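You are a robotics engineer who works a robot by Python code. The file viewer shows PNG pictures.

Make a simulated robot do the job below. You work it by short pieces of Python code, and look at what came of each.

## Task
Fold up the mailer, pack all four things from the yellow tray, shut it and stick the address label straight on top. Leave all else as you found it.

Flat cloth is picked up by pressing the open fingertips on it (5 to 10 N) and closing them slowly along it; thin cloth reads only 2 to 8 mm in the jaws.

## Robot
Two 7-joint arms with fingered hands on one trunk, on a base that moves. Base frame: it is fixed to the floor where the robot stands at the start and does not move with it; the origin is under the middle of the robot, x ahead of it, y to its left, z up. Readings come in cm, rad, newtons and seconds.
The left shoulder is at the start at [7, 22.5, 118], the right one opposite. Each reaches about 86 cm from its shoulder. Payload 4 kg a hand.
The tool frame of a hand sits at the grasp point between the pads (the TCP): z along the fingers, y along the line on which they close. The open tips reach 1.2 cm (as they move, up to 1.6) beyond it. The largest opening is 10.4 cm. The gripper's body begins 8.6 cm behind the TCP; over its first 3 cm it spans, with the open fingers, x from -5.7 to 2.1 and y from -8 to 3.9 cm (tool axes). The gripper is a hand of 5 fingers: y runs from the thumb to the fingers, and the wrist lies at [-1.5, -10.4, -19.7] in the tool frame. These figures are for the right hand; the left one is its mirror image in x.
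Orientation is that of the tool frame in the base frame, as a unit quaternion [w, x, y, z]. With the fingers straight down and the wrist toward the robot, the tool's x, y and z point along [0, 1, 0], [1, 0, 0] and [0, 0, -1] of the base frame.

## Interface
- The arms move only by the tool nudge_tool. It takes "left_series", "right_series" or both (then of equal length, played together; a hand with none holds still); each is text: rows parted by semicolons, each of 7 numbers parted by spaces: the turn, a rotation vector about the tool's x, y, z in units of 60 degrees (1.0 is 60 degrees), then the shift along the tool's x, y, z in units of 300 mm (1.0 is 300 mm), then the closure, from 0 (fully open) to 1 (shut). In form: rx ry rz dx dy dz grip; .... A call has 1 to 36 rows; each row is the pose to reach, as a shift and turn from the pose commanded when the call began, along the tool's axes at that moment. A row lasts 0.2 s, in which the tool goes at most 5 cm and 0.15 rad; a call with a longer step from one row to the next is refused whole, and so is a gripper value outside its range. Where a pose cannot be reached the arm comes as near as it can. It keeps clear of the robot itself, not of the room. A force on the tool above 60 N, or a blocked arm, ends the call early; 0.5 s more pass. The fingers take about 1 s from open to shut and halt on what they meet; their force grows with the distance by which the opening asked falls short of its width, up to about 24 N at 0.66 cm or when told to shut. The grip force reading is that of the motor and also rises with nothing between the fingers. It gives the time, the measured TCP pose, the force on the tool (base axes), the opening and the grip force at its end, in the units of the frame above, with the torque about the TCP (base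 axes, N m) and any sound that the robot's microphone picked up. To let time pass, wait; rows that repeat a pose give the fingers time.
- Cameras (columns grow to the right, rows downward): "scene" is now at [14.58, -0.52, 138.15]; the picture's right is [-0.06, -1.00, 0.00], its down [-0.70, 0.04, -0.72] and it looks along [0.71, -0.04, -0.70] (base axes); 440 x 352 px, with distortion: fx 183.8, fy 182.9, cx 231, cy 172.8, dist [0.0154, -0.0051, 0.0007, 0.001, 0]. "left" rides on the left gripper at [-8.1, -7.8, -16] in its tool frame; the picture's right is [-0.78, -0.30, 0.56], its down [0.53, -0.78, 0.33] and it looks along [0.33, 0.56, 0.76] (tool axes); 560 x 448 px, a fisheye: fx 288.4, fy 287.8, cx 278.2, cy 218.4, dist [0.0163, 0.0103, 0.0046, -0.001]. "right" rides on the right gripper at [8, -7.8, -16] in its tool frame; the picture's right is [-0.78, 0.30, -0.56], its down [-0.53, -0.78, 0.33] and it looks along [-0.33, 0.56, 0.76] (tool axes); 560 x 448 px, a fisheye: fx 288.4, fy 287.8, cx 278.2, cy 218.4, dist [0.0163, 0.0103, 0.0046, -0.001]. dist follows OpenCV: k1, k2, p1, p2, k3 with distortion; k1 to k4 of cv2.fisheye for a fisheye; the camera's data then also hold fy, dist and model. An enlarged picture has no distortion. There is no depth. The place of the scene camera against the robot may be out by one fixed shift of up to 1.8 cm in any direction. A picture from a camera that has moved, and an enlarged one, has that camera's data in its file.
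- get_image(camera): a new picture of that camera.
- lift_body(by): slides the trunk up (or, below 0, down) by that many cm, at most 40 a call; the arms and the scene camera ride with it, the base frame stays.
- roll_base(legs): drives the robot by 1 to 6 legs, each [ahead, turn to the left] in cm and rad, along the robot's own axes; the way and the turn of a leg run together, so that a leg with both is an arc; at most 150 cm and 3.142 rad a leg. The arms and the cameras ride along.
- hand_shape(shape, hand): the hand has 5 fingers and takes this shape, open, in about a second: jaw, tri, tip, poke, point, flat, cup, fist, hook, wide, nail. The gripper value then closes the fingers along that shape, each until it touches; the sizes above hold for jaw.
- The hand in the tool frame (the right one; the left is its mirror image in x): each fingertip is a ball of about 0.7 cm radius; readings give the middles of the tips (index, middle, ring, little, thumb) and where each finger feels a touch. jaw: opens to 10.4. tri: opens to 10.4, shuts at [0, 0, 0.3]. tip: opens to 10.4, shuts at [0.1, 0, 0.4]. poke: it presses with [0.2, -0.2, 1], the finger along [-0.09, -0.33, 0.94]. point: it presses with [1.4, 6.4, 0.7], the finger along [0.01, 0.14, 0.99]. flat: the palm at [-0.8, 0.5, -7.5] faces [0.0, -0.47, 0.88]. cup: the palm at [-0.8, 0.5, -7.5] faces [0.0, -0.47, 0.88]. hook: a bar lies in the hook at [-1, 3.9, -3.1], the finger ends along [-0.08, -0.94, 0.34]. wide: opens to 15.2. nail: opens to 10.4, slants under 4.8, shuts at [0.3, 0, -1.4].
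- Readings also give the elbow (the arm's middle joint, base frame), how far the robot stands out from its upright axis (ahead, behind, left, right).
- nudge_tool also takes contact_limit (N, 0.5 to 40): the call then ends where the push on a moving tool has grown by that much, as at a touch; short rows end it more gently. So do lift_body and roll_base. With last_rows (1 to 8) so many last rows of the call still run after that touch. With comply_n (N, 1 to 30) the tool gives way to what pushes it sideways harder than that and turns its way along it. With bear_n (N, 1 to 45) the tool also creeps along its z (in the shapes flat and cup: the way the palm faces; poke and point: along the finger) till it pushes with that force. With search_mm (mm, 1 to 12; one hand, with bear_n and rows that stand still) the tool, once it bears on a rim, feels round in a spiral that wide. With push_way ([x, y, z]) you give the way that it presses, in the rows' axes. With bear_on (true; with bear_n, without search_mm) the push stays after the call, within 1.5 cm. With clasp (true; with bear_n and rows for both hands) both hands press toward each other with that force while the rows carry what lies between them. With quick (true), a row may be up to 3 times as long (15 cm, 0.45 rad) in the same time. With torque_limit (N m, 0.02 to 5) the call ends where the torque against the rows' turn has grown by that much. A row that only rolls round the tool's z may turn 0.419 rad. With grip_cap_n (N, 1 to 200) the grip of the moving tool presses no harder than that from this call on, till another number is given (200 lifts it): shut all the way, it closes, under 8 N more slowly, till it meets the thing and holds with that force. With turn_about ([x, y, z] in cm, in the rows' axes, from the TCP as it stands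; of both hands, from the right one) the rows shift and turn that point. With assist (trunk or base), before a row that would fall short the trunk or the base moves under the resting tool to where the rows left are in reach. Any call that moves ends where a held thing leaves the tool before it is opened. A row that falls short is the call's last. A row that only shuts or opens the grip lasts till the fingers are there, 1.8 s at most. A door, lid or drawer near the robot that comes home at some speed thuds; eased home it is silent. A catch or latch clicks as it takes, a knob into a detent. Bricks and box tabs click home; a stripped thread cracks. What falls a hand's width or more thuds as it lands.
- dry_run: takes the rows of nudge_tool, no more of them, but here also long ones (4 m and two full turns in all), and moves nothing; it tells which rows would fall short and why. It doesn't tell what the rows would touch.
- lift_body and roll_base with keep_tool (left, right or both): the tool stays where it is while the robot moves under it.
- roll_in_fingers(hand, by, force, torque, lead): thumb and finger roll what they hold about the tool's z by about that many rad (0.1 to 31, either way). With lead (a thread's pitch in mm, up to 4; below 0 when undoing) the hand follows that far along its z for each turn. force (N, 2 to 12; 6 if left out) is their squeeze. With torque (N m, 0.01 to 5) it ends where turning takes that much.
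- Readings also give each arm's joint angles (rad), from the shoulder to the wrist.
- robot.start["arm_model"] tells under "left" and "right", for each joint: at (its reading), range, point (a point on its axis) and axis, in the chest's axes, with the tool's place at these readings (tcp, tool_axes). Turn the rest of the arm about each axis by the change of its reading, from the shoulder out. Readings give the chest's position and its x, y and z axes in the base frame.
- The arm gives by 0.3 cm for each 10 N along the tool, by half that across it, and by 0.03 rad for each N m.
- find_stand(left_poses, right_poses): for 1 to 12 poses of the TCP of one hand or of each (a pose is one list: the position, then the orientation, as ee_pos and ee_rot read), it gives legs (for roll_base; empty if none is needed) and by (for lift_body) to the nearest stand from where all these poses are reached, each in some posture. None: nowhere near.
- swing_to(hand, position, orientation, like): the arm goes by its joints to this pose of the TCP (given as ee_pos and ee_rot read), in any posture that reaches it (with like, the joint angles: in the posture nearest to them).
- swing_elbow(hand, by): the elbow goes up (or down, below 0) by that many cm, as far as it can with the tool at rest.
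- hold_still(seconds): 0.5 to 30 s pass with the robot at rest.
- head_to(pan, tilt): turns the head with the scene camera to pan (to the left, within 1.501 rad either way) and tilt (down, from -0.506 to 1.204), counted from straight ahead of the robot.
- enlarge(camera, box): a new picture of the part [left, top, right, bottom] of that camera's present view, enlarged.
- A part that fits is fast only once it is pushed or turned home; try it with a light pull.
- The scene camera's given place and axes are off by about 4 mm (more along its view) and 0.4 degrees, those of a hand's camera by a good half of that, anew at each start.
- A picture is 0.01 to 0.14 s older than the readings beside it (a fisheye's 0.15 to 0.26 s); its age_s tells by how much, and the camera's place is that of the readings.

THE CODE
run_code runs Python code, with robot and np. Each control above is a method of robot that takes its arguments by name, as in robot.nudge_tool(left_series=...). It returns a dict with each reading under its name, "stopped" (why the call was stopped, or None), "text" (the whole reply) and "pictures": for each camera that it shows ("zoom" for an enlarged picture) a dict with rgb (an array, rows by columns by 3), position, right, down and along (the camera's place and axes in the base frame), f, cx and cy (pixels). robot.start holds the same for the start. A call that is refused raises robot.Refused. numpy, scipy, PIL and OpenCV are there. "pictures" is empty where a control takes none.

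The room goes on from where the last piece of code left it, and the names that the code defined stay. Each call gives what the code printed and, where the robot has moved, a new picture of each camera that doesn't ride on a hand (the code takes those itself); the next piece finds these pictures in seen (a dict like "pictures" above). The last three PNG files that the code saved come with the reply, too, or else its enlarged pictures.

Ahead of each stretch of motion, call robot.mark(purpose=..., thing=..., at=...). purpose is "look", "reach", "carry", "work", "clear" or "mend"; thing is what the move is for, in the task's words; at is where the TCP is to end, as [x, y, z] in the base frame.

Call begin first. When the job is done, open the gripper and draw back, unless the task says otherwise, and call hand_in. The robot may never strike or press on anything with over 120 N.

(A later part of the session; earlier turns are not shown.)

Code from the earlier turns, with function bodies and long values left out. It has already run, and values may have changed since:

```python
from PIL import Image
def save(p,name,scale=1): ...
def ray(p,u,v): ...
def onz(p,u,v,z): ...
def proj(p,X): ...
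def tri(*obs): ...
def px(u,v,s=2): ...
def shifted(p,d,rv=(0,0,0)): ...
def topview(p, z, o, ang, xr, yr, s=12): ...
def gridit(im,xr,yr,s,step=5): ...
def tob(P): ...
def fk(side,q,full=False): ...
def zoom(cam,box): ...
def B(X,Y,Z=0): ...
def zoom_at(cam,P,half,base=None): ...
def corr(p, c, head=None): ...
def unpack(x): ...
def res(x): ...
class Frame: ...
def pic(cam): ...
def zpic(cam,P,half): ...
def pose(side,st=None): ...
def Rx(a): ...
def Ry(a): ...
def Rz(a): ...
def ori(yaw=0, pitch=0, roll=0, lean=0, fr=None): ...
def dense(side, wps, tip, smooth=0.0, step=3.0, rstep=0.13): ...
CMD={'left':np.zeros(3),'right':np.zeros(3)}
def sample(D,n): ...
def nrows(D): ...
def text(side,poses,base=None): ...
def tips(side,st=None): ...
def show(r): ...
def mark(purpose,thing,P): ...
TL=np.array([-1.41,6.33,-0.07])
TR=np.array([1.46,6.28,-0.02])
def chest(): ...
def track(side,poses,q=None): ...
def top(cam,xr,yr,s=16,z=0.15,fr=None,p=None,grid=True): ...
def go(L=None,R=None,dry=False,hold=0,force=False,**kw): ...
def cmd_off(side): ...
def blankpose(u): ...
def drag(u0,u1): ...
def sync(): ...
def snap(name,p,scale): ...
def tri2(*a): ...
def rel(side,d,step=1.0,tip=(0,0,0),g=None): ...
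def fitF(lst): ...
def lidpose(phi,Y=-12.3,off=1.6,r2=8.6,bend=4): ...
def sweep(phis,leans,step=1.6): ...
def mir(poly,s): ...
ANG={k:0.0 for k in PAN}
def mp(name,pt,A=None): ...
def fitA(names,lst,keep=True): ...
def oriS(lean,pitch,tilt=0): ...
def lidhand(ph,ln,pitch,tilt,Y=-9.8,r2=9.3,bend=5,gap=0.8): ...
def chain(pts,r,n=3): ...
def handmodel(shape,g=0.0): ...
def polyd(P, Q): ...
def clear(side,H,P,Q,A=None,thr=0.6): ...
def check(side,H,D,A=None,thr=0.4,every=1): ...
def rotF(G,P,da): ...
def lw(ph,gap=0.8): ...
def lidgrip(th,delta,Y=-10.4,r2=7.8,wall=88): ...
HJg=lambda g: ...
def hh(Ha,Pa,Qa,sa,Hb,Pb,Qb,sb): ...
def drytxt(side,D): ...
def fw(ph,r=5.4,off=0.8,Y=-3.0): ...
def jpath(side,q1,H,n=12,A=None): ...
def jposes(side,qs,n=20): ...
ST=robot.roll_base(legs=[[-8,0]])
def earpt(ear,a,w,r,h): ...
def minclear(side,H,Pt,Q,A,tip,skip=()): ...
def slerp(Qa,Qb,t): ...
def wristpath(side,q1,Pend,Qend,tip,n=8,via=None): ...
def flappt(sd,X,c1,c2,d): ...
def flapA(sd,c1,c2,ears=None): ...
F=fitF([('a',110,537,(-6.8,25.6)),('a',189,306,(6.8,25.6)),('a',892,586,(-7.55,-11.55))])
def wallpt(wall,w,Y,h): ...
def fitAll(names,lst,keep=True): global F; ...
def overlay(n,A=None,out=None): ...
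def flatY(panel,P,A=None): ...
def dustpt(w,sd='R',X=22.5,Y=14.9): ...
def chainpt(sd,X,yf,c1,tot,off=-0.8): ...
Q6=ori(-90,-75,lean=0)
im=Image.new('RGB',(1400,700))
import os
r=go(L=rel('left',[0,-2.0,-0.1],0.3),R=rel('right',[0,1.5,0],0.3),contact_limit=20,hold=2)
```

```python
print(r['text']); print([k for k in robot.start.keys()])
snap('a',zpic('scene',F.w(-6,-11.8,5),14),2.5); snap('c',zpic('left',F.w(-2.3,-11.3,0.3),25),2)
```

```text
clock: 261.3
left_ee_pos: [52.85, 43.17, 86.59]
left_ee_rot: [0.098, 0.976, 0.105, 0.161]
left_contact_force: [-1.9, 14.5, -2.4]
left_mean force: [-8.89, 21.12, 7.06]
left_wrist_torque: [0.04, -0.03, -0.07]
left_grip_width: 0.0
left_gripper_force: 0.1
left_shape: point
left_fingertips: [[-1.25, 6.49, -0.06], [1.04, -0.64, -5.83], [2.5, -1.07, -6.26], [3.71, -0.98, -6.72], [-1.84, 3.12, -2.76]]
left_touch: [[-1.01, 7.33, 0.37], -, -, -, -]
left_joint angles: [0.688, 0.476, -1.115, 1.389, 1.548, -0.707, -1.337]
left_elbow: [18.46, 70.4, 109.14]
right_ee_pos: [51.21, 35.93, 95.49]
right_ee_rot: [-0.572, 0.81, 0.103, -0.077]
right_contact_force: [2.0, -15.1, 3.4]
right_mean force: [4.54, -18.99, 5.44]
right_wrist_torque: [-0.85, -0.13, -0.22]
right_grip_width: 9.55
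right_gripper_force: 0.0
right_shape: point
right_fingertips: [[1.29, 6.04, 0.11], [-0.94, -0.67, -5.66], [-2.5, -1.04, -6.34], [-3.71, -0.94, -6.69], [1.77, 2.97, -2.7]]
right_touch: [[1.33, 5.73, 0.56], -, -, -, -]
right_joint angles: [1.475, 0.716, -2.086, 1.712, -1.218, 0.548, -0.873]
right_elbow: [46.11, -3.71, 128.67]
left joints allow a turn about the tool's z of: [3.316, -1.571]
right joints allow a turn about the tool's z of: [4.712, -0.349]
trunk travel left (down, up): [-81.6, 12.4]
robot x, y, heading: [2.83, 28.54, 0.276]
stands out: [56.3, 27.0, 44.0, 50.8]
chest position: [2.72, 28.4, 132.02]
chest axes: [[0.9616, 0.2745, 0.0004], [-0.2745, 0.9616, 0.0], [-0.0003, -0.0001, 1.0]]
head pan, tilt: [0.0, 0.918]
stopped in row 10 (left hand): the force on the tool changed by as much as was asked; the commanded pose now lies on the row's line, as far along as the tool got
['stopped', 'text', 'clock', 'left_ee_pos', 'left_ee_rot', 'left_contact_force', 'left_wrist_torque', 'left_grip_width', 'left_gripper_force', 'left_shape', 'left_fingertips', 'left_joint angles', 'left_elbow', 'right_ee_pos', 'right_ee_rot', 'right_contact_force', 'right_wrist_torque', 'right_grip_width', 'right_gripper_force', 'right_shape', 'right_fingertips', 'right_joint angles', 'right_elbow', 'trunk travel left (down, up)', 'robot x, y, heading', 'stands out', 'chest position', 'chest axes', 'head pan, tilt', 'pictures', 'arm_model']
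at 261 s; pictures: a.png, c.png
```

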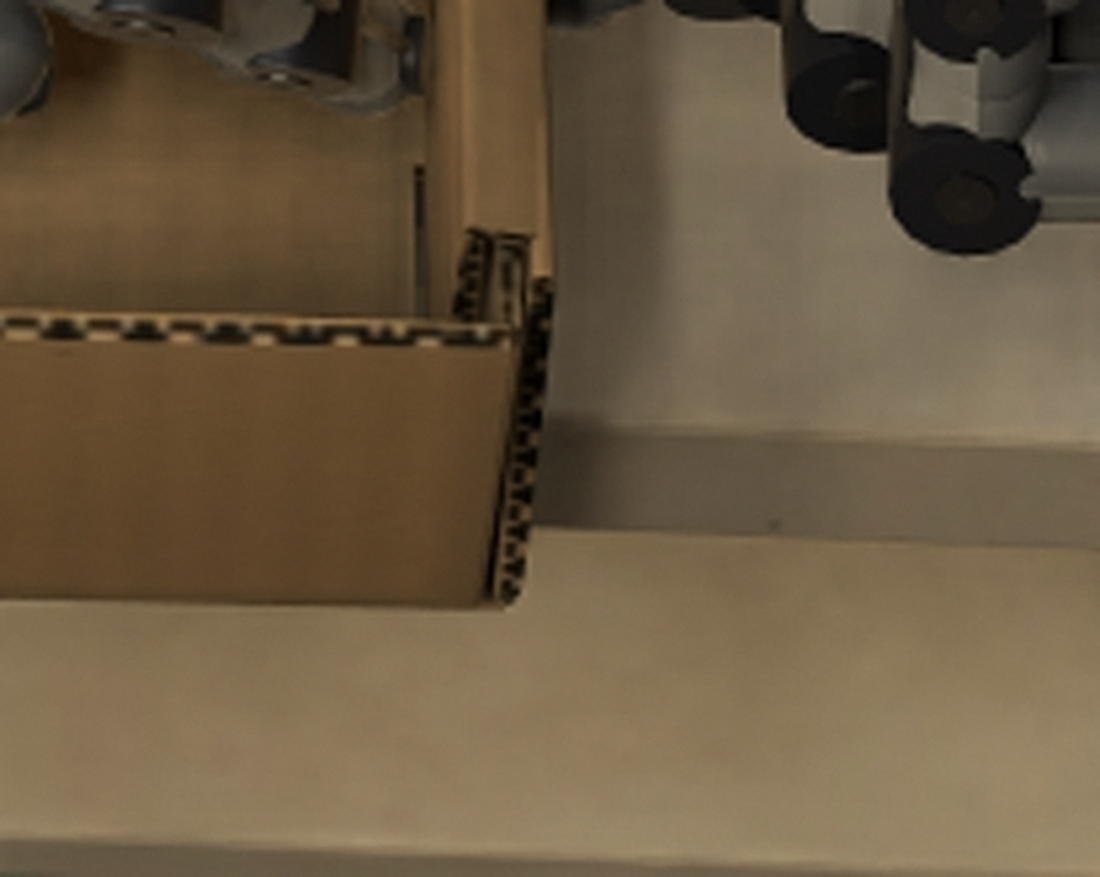

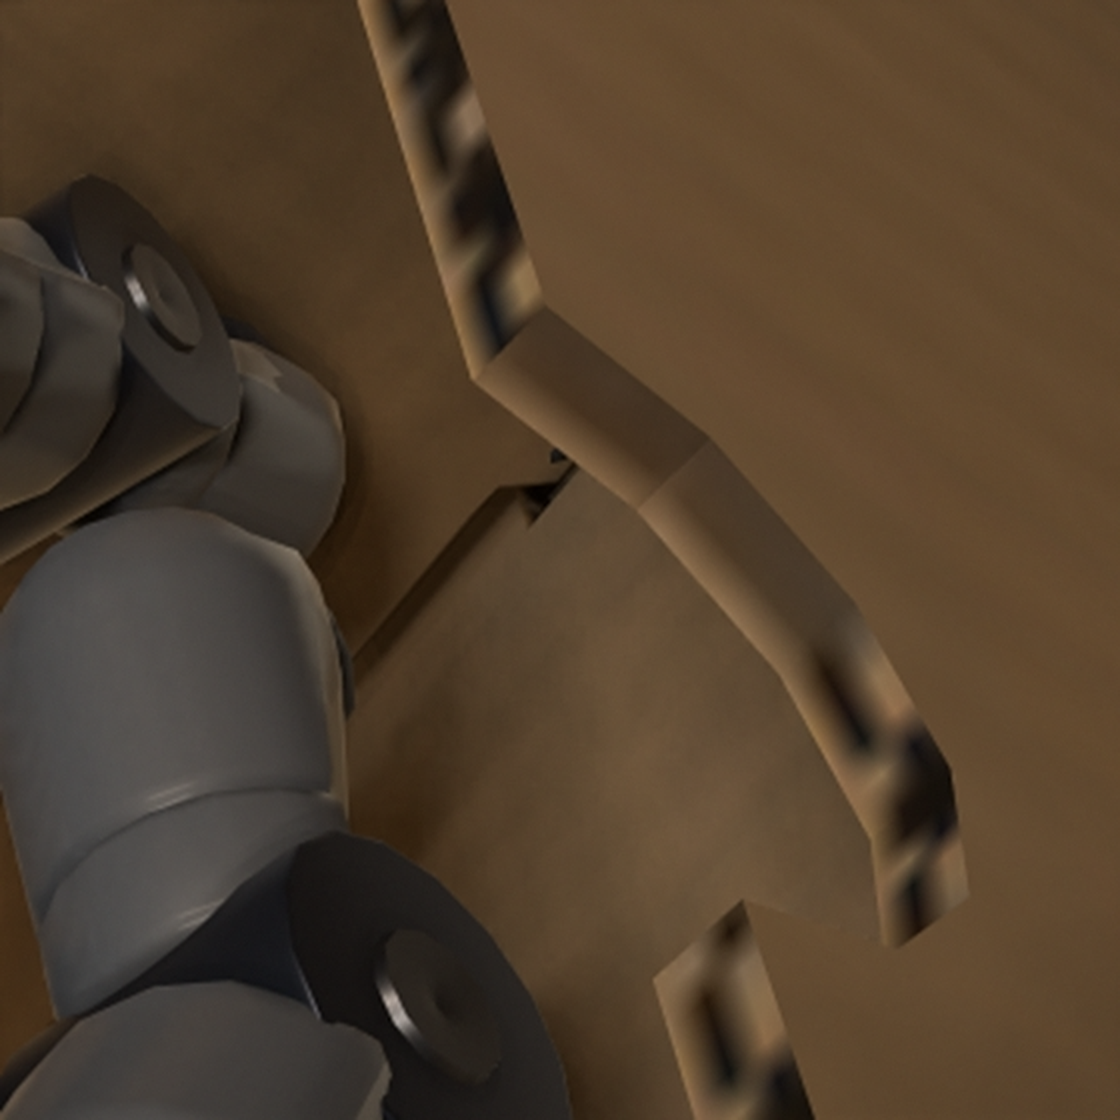

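```python
snap('a',zpic('scene',F.w(0,4,5),70),2.5); overlay('a')
```

```text
at 261 s; pictures: a.png
```

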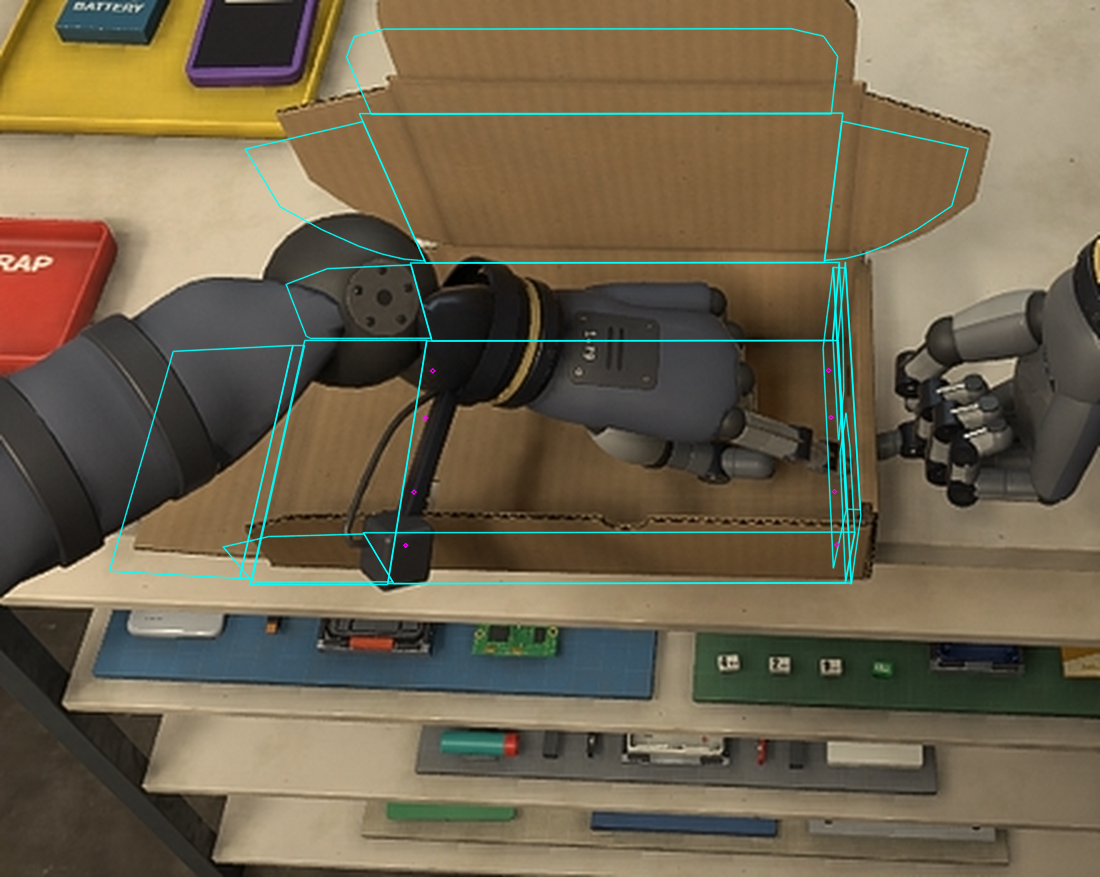

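```python
ANG.update(stripR=78,inR=102,outR=90,back=85,front=83)
fitAll(['front','back','lid'],[('a',134,549,'inL',(-6.8,25.6)),('a',246,526,'earFL',(-12.5,18.2)),('a',868,577,'outR',(-7.55,-11.55)),('a',874,513,'outR',(-7.55,-18.35)),('a',867,261,'outR',(7.55,-18.35)),('a',277,111,'dustL',(25.8,16.3)),('a',990,131,'dustR',(25.8,-16.3)),('a',389,78,'lid',(28.75,10.45)),('a',867,84,'lid',(28.75,-10.45)),('a',862,252,'back',(14.25,-11.25))])
print(tips('left')[0],tips('right')[0]); sync(); print(CMD, CMD['left']@F.R, CMD['right']@F.R); overlay('a')
```

```text
shift [ 0.54 -0.98 -1.59] T [5.2  3.23 0.  ] 0.73 {'front': 83.7, 'back': 85.4, 'lid': 14.2} res [-3. -1. -2. -0. -2.  2.  3. -1.  0. -2.  2.  3.  0. -3.  3. -1. -0.  2. -1.  1.]
[ -2.35 -10.12   2.74] [ -2.81 -12.34   4.75]
{'left': array([-0.01, -0.56,  0.24]), 'right': array([-0.05,  0.83,  0.  ])} [-0.15 -0.54  0.24] [0.15 0.82 0.  ]
at 261 s; pictures: scene, a.png
```

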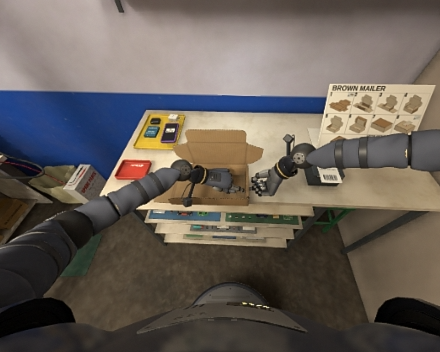

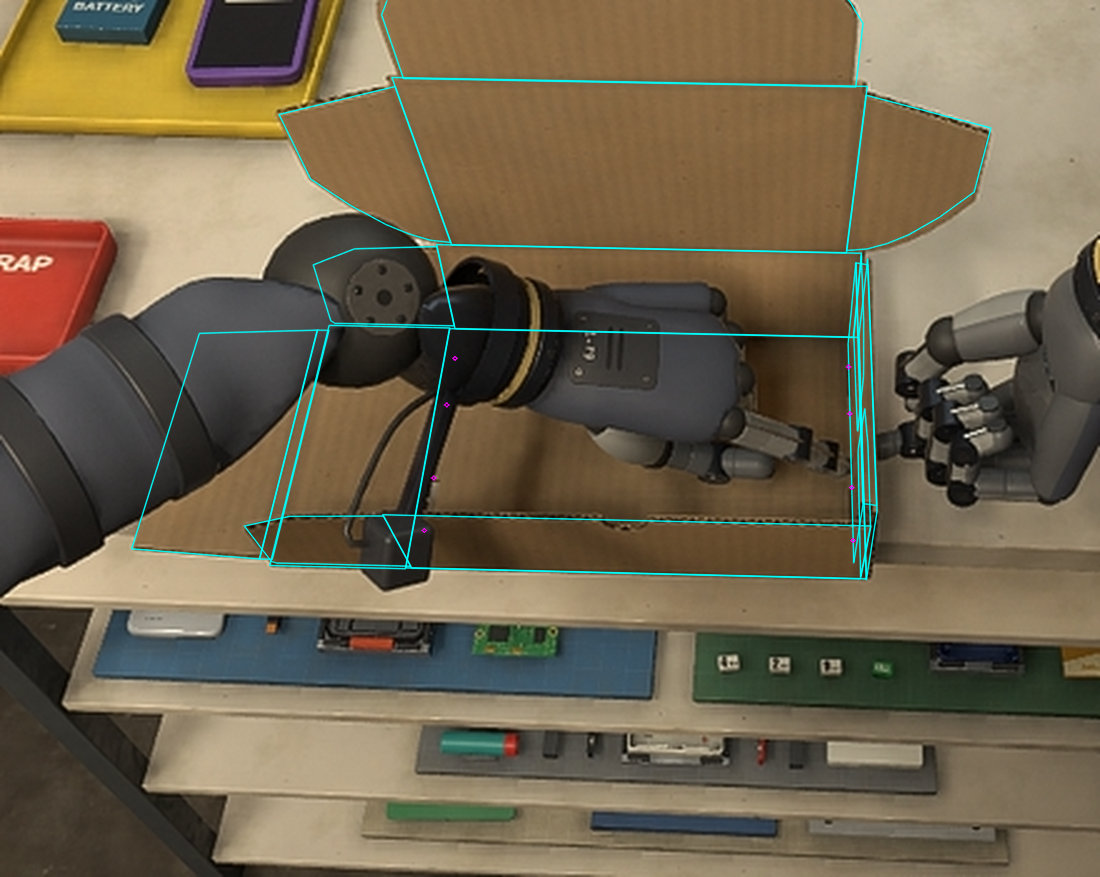

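```python
Ql=pose('left')[1]; Qr=pose('right')[1]
mark('reach','mailer: top of the right wall',F.w(-0.2,-10.8,8.6)-Q6@TR)
r=go(L=dense('left',[(F.w(-2.35,-10.05,2.74),Ql,0,0.5)],TL),R=dense('right',[(F.w(-2.8,-12.6,4.8),Qr,0,0.5)],TR))
sync(); print(CMD)
Q7=ori(-90,-65)
wa=[(F.w(-2.6,-13.1,5.6),Q6,0,1.5),(F.w(-1.2,-13.0,8.4),Q6,0,2.5),(F.w(-0.2,-10.85,9.0),Q7,0,2)]
r=go(R=dense('right',wa,TR,smooth=0.2))
snap('a',zpic('scene',F.w(0,-8,4),32),2.5); snap('c',zpic('left',F.w(-2.3,-10.5,3),70),2); overlay('a')
```

```text
t 262.2 stopped: None
  left tcp [-0.38 -3.56  1.23] idx [ -2.51 -10.43   2.84] thumb [-3.15 -5.93  3.96] F [ 1.76  8.94 -2.6 ] w 0.0 gf 0.0 q [0.688, 0.471, -1.11, 1.374, 1.562, -0.71, -1.36] elb [-27.19  31.09  24.52]
  right tcp [ -4.12 -10.75  10.75] idx [ -2.73 -12.49   5.13] thumb [ -2.32 -14.23   8.79] F [-1.08 -9.11  2.  ] w 9.55 gf 0.1 q [1.468, 0.742, -2.073, 1.723, -1.208, 0.555, -0.902] elb [-19.46 -48.32  43.48]
  * left_touch : [[-1.19, 7.98, 0.02], None, None, None, None]
  * right_touch : [[1.43, 5.84, 0.53], None, None, None, None]
  * left joints allow a turn about the tool's z of : [2.967, -1.571]
  * right joints allow a turn about the tool's z of : [4.712, -0.349]
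{'left': array([-0.04, -0.36,  0.43]), 'right': array([-0.18,  0.2 , -0.01])}
t 263.7 stopped: None
  left tcp [-0.38 -3.77  1.69] idx [-2.03 -9.67  2.76] thumb [-3.14 -6.13  4.45] F [1.53 5.18 2.5 ] w 9.6 gf 0.1 q [0.686, 0.471, -1.107, 1.379, 1.567, -0.709, -1.358] elb [-27.19  31.09  24.52]
  right tcp [-1.8  -8.42 14.58] idx [ -0.41 -11.53   8.4 ] thumb [ -0.03 -12.09  12.97] F [-0.53 -4.92 -2.1 ] w 0.02 gf 0.2 q [1.602, 0.641, -2.08, 1.712, -1.255, 0.66, -0.709] elb [-17.15 -45.77  46.78]
  * left_touch : [[-0.98, 6.61, 0.49], None, None, None, None]
  * right_touch : [[1.36, 6.74, 0.13], None, None, None, None]
  * right joints allow a turn about the tool's z of : [4.363, -3.84]
at 264 s; pictures: scene, c.png, a.png
```

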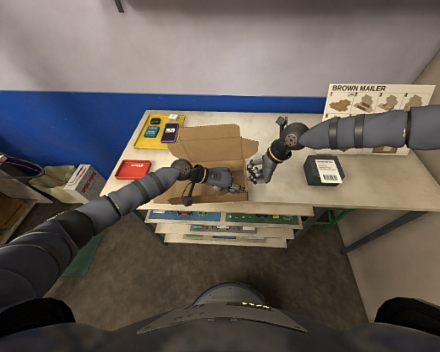

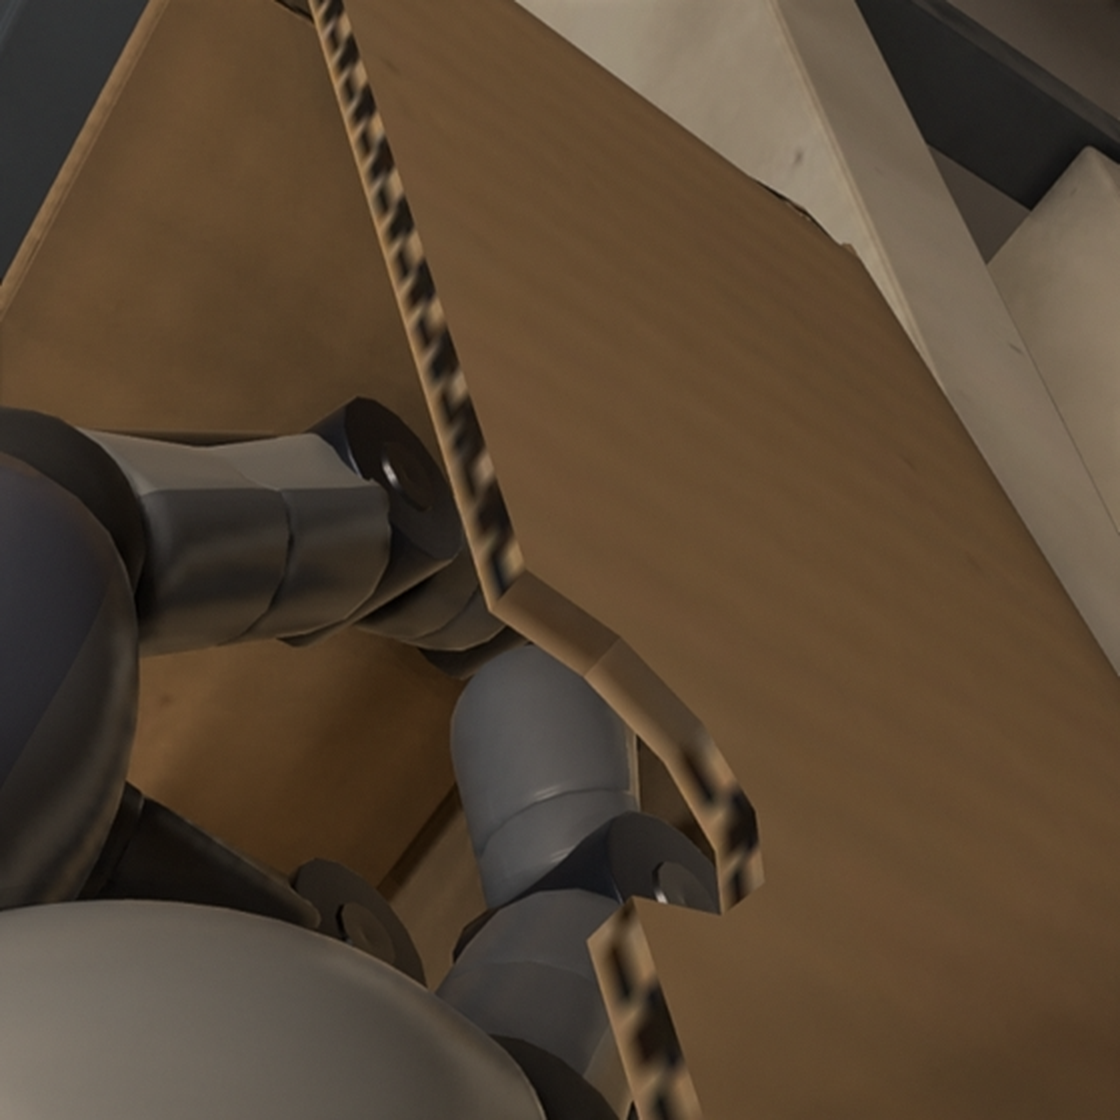

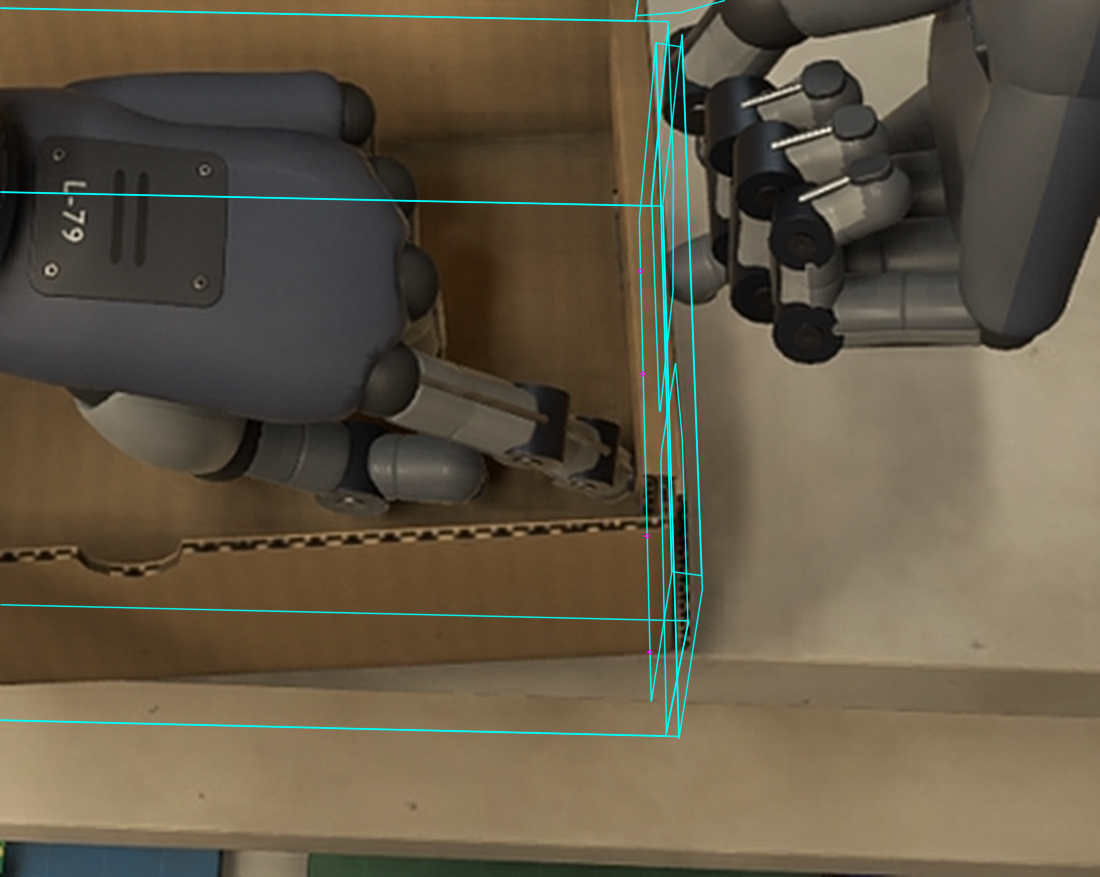

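```python
snap('a',zpic('scene',F.w(0,4,5),70),2.5); snap('b',pic('right'),2); snap('c',pic('left'),2); overlay('a'); overlay('b'); overlay('c')
print(ST['left_fingertips'][0],ST['right_fingertips'][0])
```

```text
[-1.31, 6.08, 0.0] [1.4, 6.91, -0.32]
at 264 s; pictures: a.png, b.png, c.png
```

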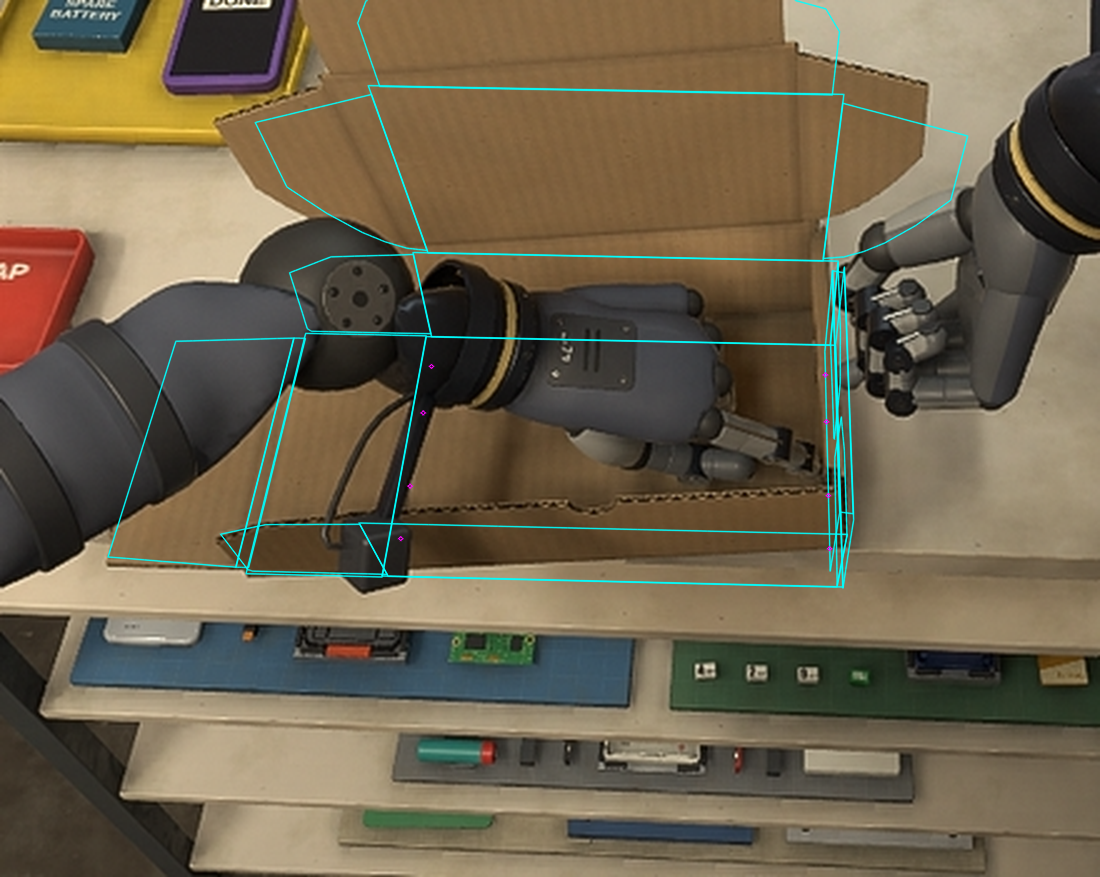

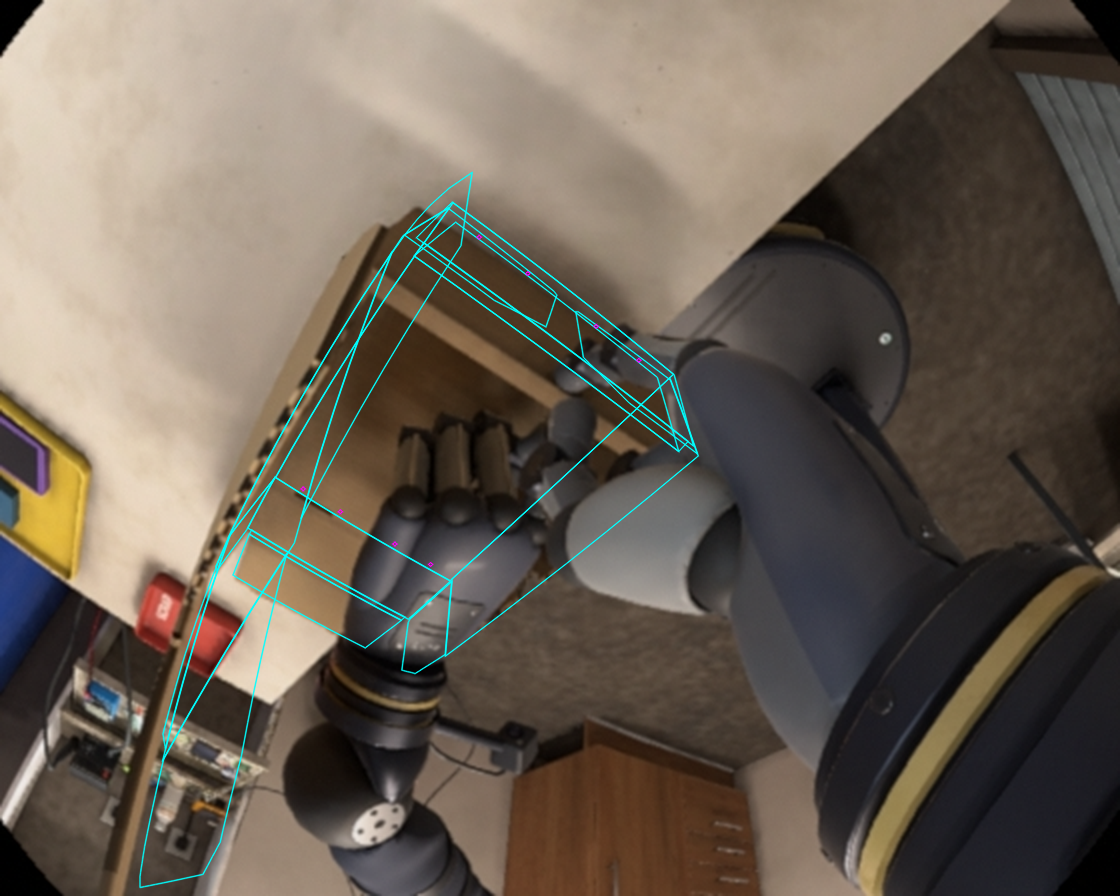

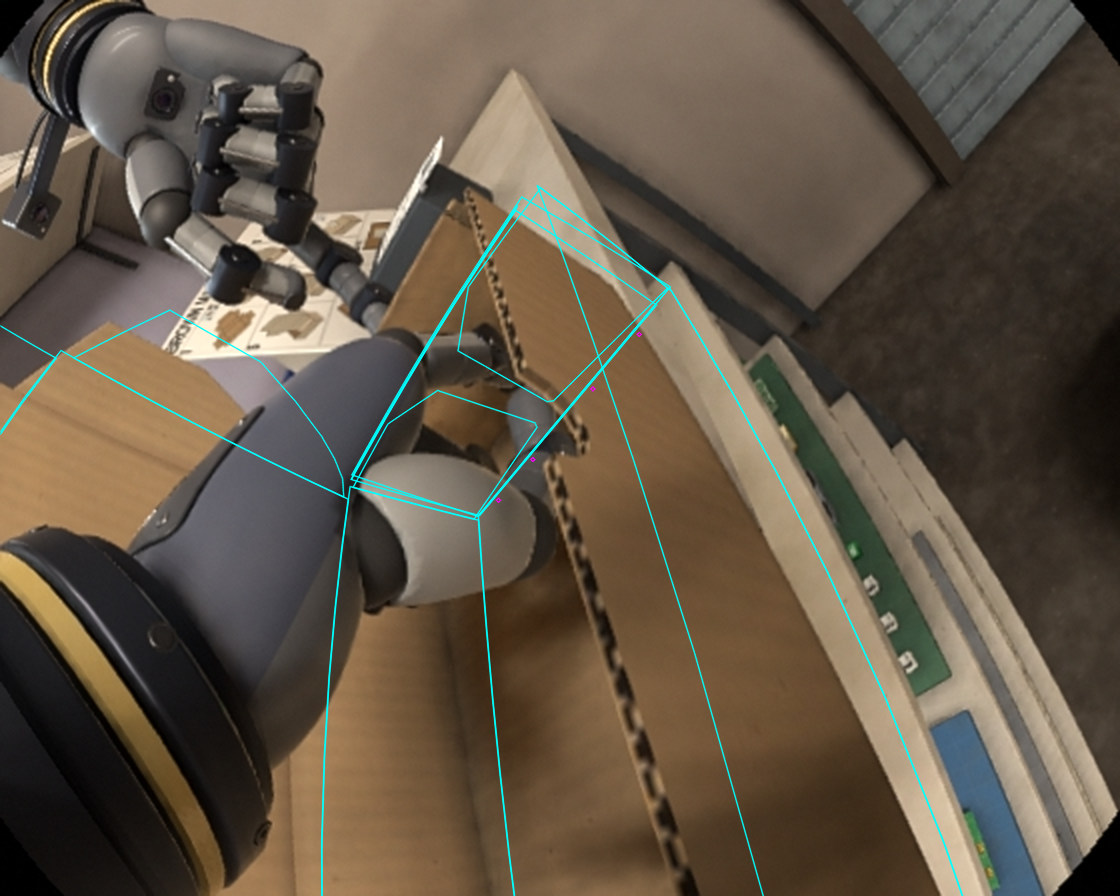

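```python
sync(); print(CMD)
Ql=pose('left')[1]
mark('mend','mailer: set it back on the bench',F.w(-1.6,-13.8,6.8)-Q7@TR)
Dr=dense('right',[(F.w(-1.1,-11.3,7.9),Q7,0,0.7),(F.w(-1.8,-11.8,6.7),Q7,0,0.7),(F.w(-1.8,-13.8,6.9),Q7,0,0.8)],TR)
Dl=dense('left',[(F.w(-2.2,-9.9,2.76),Ql,0,0.1),(F.w(-2.2,-9.0,2.9),Ql,0,0.4)],TL)
r=go(L=Dl,R=Dr,hold=2)
snap('a',zpic('scene',F.w(0,4,5),70),2.5); snap('b',pic('right'),2); snap('c',zpic('left',F.w(-2.3,-10.5,3),70),2); overlay('a'); overlay('b')
```

```text
{'left': array([-0.08, -0.19, -0.03]), 'right': array([0.05, 0.2 , 0.22])}
t 265.9 stopped: None
  left tcp [-0.33 -2.73  1.68] idx [-2.   -8.8   2.82] thumb [-3.09 -5.09  4.43] F [ 0.46  0.6  -0.2 ] w 9.6 gf 0.1 q [0.681, 0.485, -1.096, 1.375, 1.583, -0.721, -1.384] elb [-27.4   31.37  24.6 ]
  right tcp [ -2.99 -11.06  12.37] idx [ -1.51 -13.75   6.66] thumb [ -1.21 -14.76  10.81] F [ 0.27 -0.17  0.  ] w 9.62 gf 0.2 q [1.58, 0.7, -2.124, 1.749, -1.299, 0.616, -0.73] elb [-18.36 -47.32  46.67]
  * left_mean force : [0.04, -0.14, -0.11]
  * right_mean force : [0.11, -0.19, -0.5]
  * left joints allow a turn about the tool's z of : [3.316, -1.571]
  * right joints allow a turn about the tool's z of : [4.538, -3.84]
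at 266 s; pictures: scene, c.png, a.png, b.png
```

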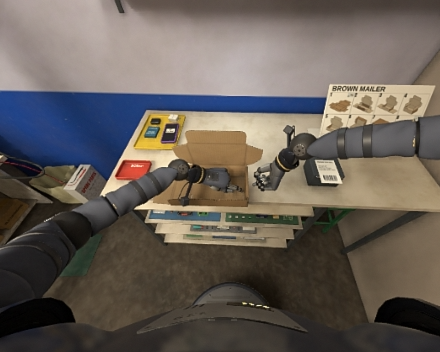

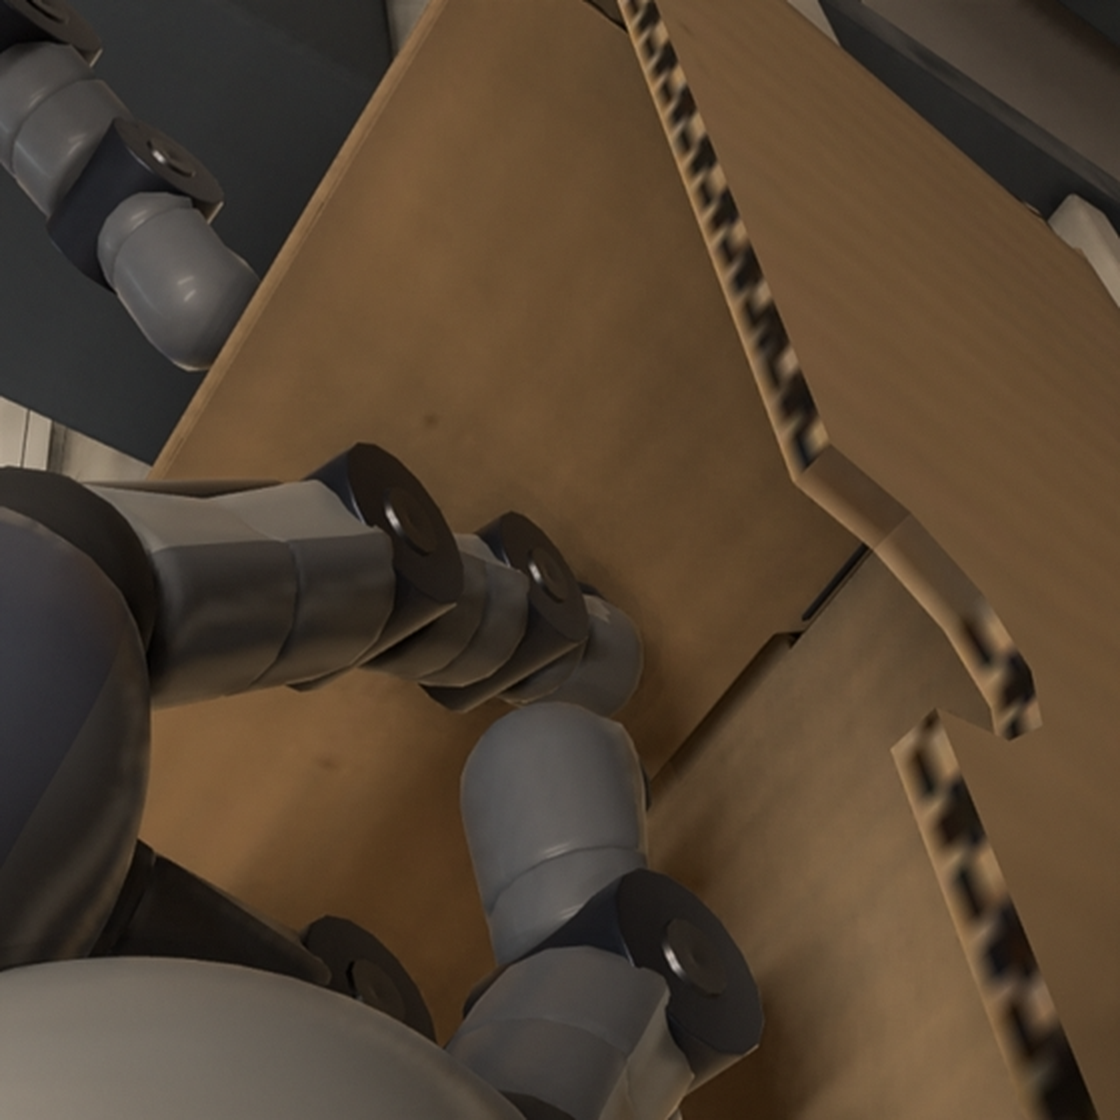

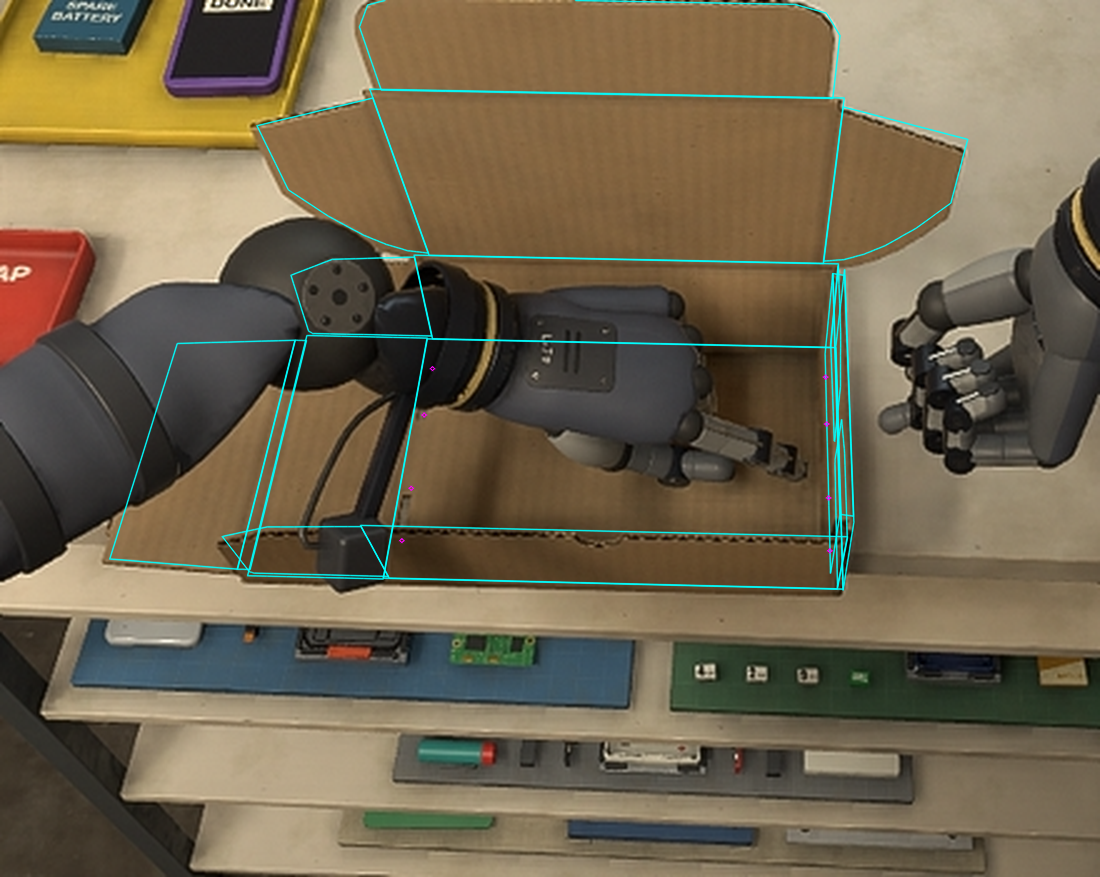

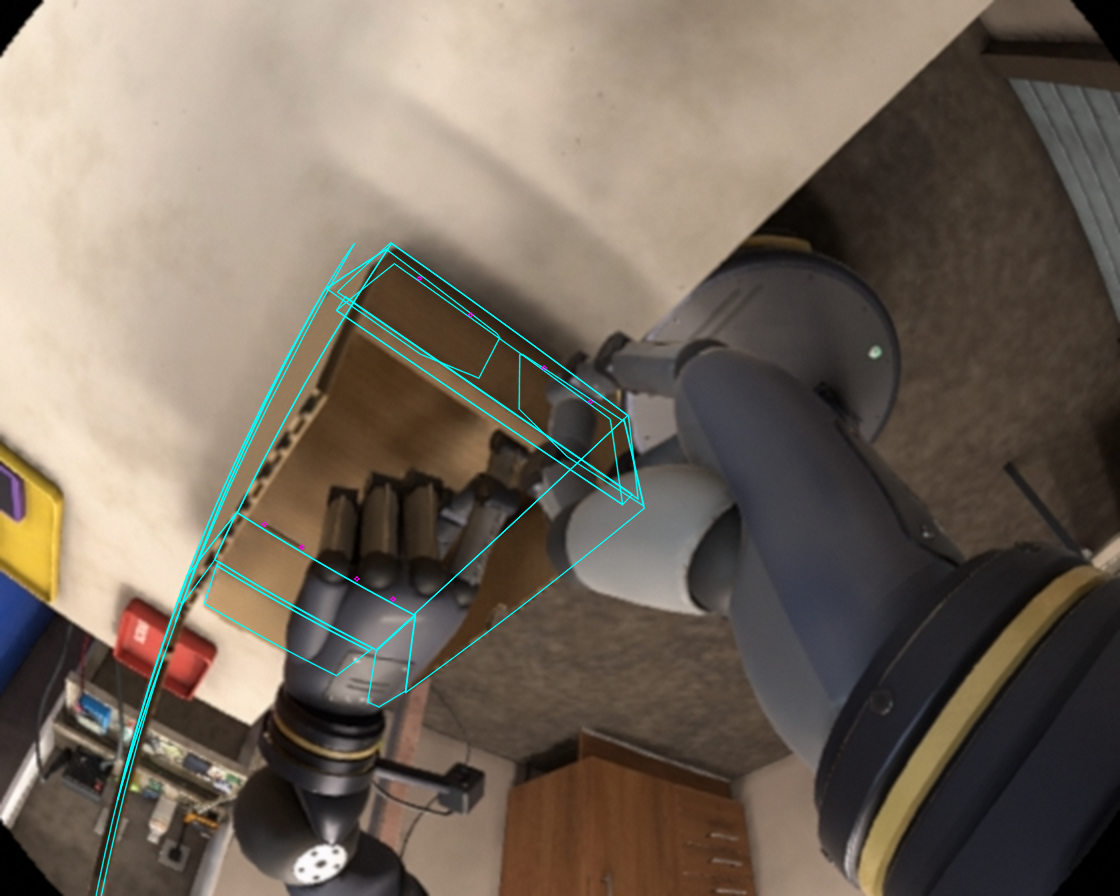

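```python
fitAll(['front','back','lid'],[('a',104,562,'inL',(-6.8,25.6)),('a',218,542,'earFL',(-12.5,18.2)),('a',842,594,'outR',(-7.55,-11.55)),('a',846,529,'outR',(-7.55,-18.35)),('a',840,274,'outR',(7.55,-18.35)),('a',251,125,'dustL',(25.8,16.3)),('a',967,145,'dustR',(25.8,-16.3)),('a',366,90,'lid',(28.75,10.45)),('a',844,99,'lid',(28.75,-10.45)),('a',407,495,'floor',(-2.3,10.93))])
sync(); print(CMD)
Q7=ori(-90,-60)
mark('work','mailer: top of the right wall',F.w(0,-10.9,7.7)-Q7@TR)
r=go(R=dense('right',[(F.w(-0.7,-13.4,8.6),Q7,0,2),(F.w(0,-11.0,9.0),Q7,0,1.5),(F.w(0,-10.9,8.4),Q7,0,0.8)],TR,smooth=0.2))
r=go(R=rel('right',[0,0,-2.2],0.3),contact_limit=22,hold=2)
snap('a',zpic('scene',F.w(0,-8,4),32),2.5); snap('c',zpic('left',F.w(-2.3,-10.5,3),70),2)
```

```text
shift [-0.3   0.14 -0.23] T [4.9  3.37 0.  ] 0.5 {'front': 82.8, 'back': 89.7, 'lid': 7.5} res [ 1. -0. -1. -0. -3.  2.  4. -0.  2.  1.  1.  3. -1. -2. -0. -1. -3.  0.  0. -2.]
{'left': array([-0.1 , -0.17,  0.05]), 'right': array([-0.24, -0.11,  0.22])}
t 267.4 stopped: None
  left tcp [-0.01 -2.85  1.67] idx [-1.66 -8.92  2.81] thumb [-2.76 -5.22  4.42] F [-0.36 -0.22 -0.7 ] w 9.6 gf 0.0 q [0.686, 0.492, -1.098, 1.389, 1.578, -0.723, -1.367] elb [-27.42  31.13  24.19]
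  right tcp [-1.36 -7.79 13.74] idx [  0.09 -11.     8.3 ] thumb [  0.41 -11.61  12.53] F [-0.12 -0.9  -0.1 ] w 9.62 gf 0.1 q [1.679, 0.545, -2.166, 1.709, -1.297, 0.672, -0.574] elb [-15.56 -43.13  48.8 ]
  * right joints allow a turn about the tool's z of : [4.363, -4.014]
t 269.8 stopped: None
  left tcp [-0.03 -3.06  1.83] idx [-1.79 -9.19  2.9 ] thumb [-2.78 -5.42  4.58] F [ 0.24 -0.27  0.8 ] w 9.6 gf 0.0 q [0.686, 0.494, -1.096, 1.391, 1.578, -0.724, -1.367] elb [-27.19  31.38  24.48]
  right tcp [-1.27 -7.72 11.71] idx [  0.12 -10.91   6.36] thumb [  0.5  -11.55  10.5 ] F [-0.7   0.49  0.5 ] w 9.62 gf 0.1 q [1.632, 0.527, -2.173, 1.672, -1.316, 0.644, -0.585] elb [-15.06 -42.79  47.59]
  * left_mean force : [0.08, 0.76, 0.85]
  * left_touch : [[-1.85, 6.78, 0.49], None, None, None, None]
  * right_mean force : [0.41, 0.48, 0.45]
  * right_touch : [[1.35, 6.65, -2.56], None, None, None, None]
  * right joints allow a turn about the tool's z of : [4.363, -1.047]
at 270 s; pictures: scene, a.png, c.png
```

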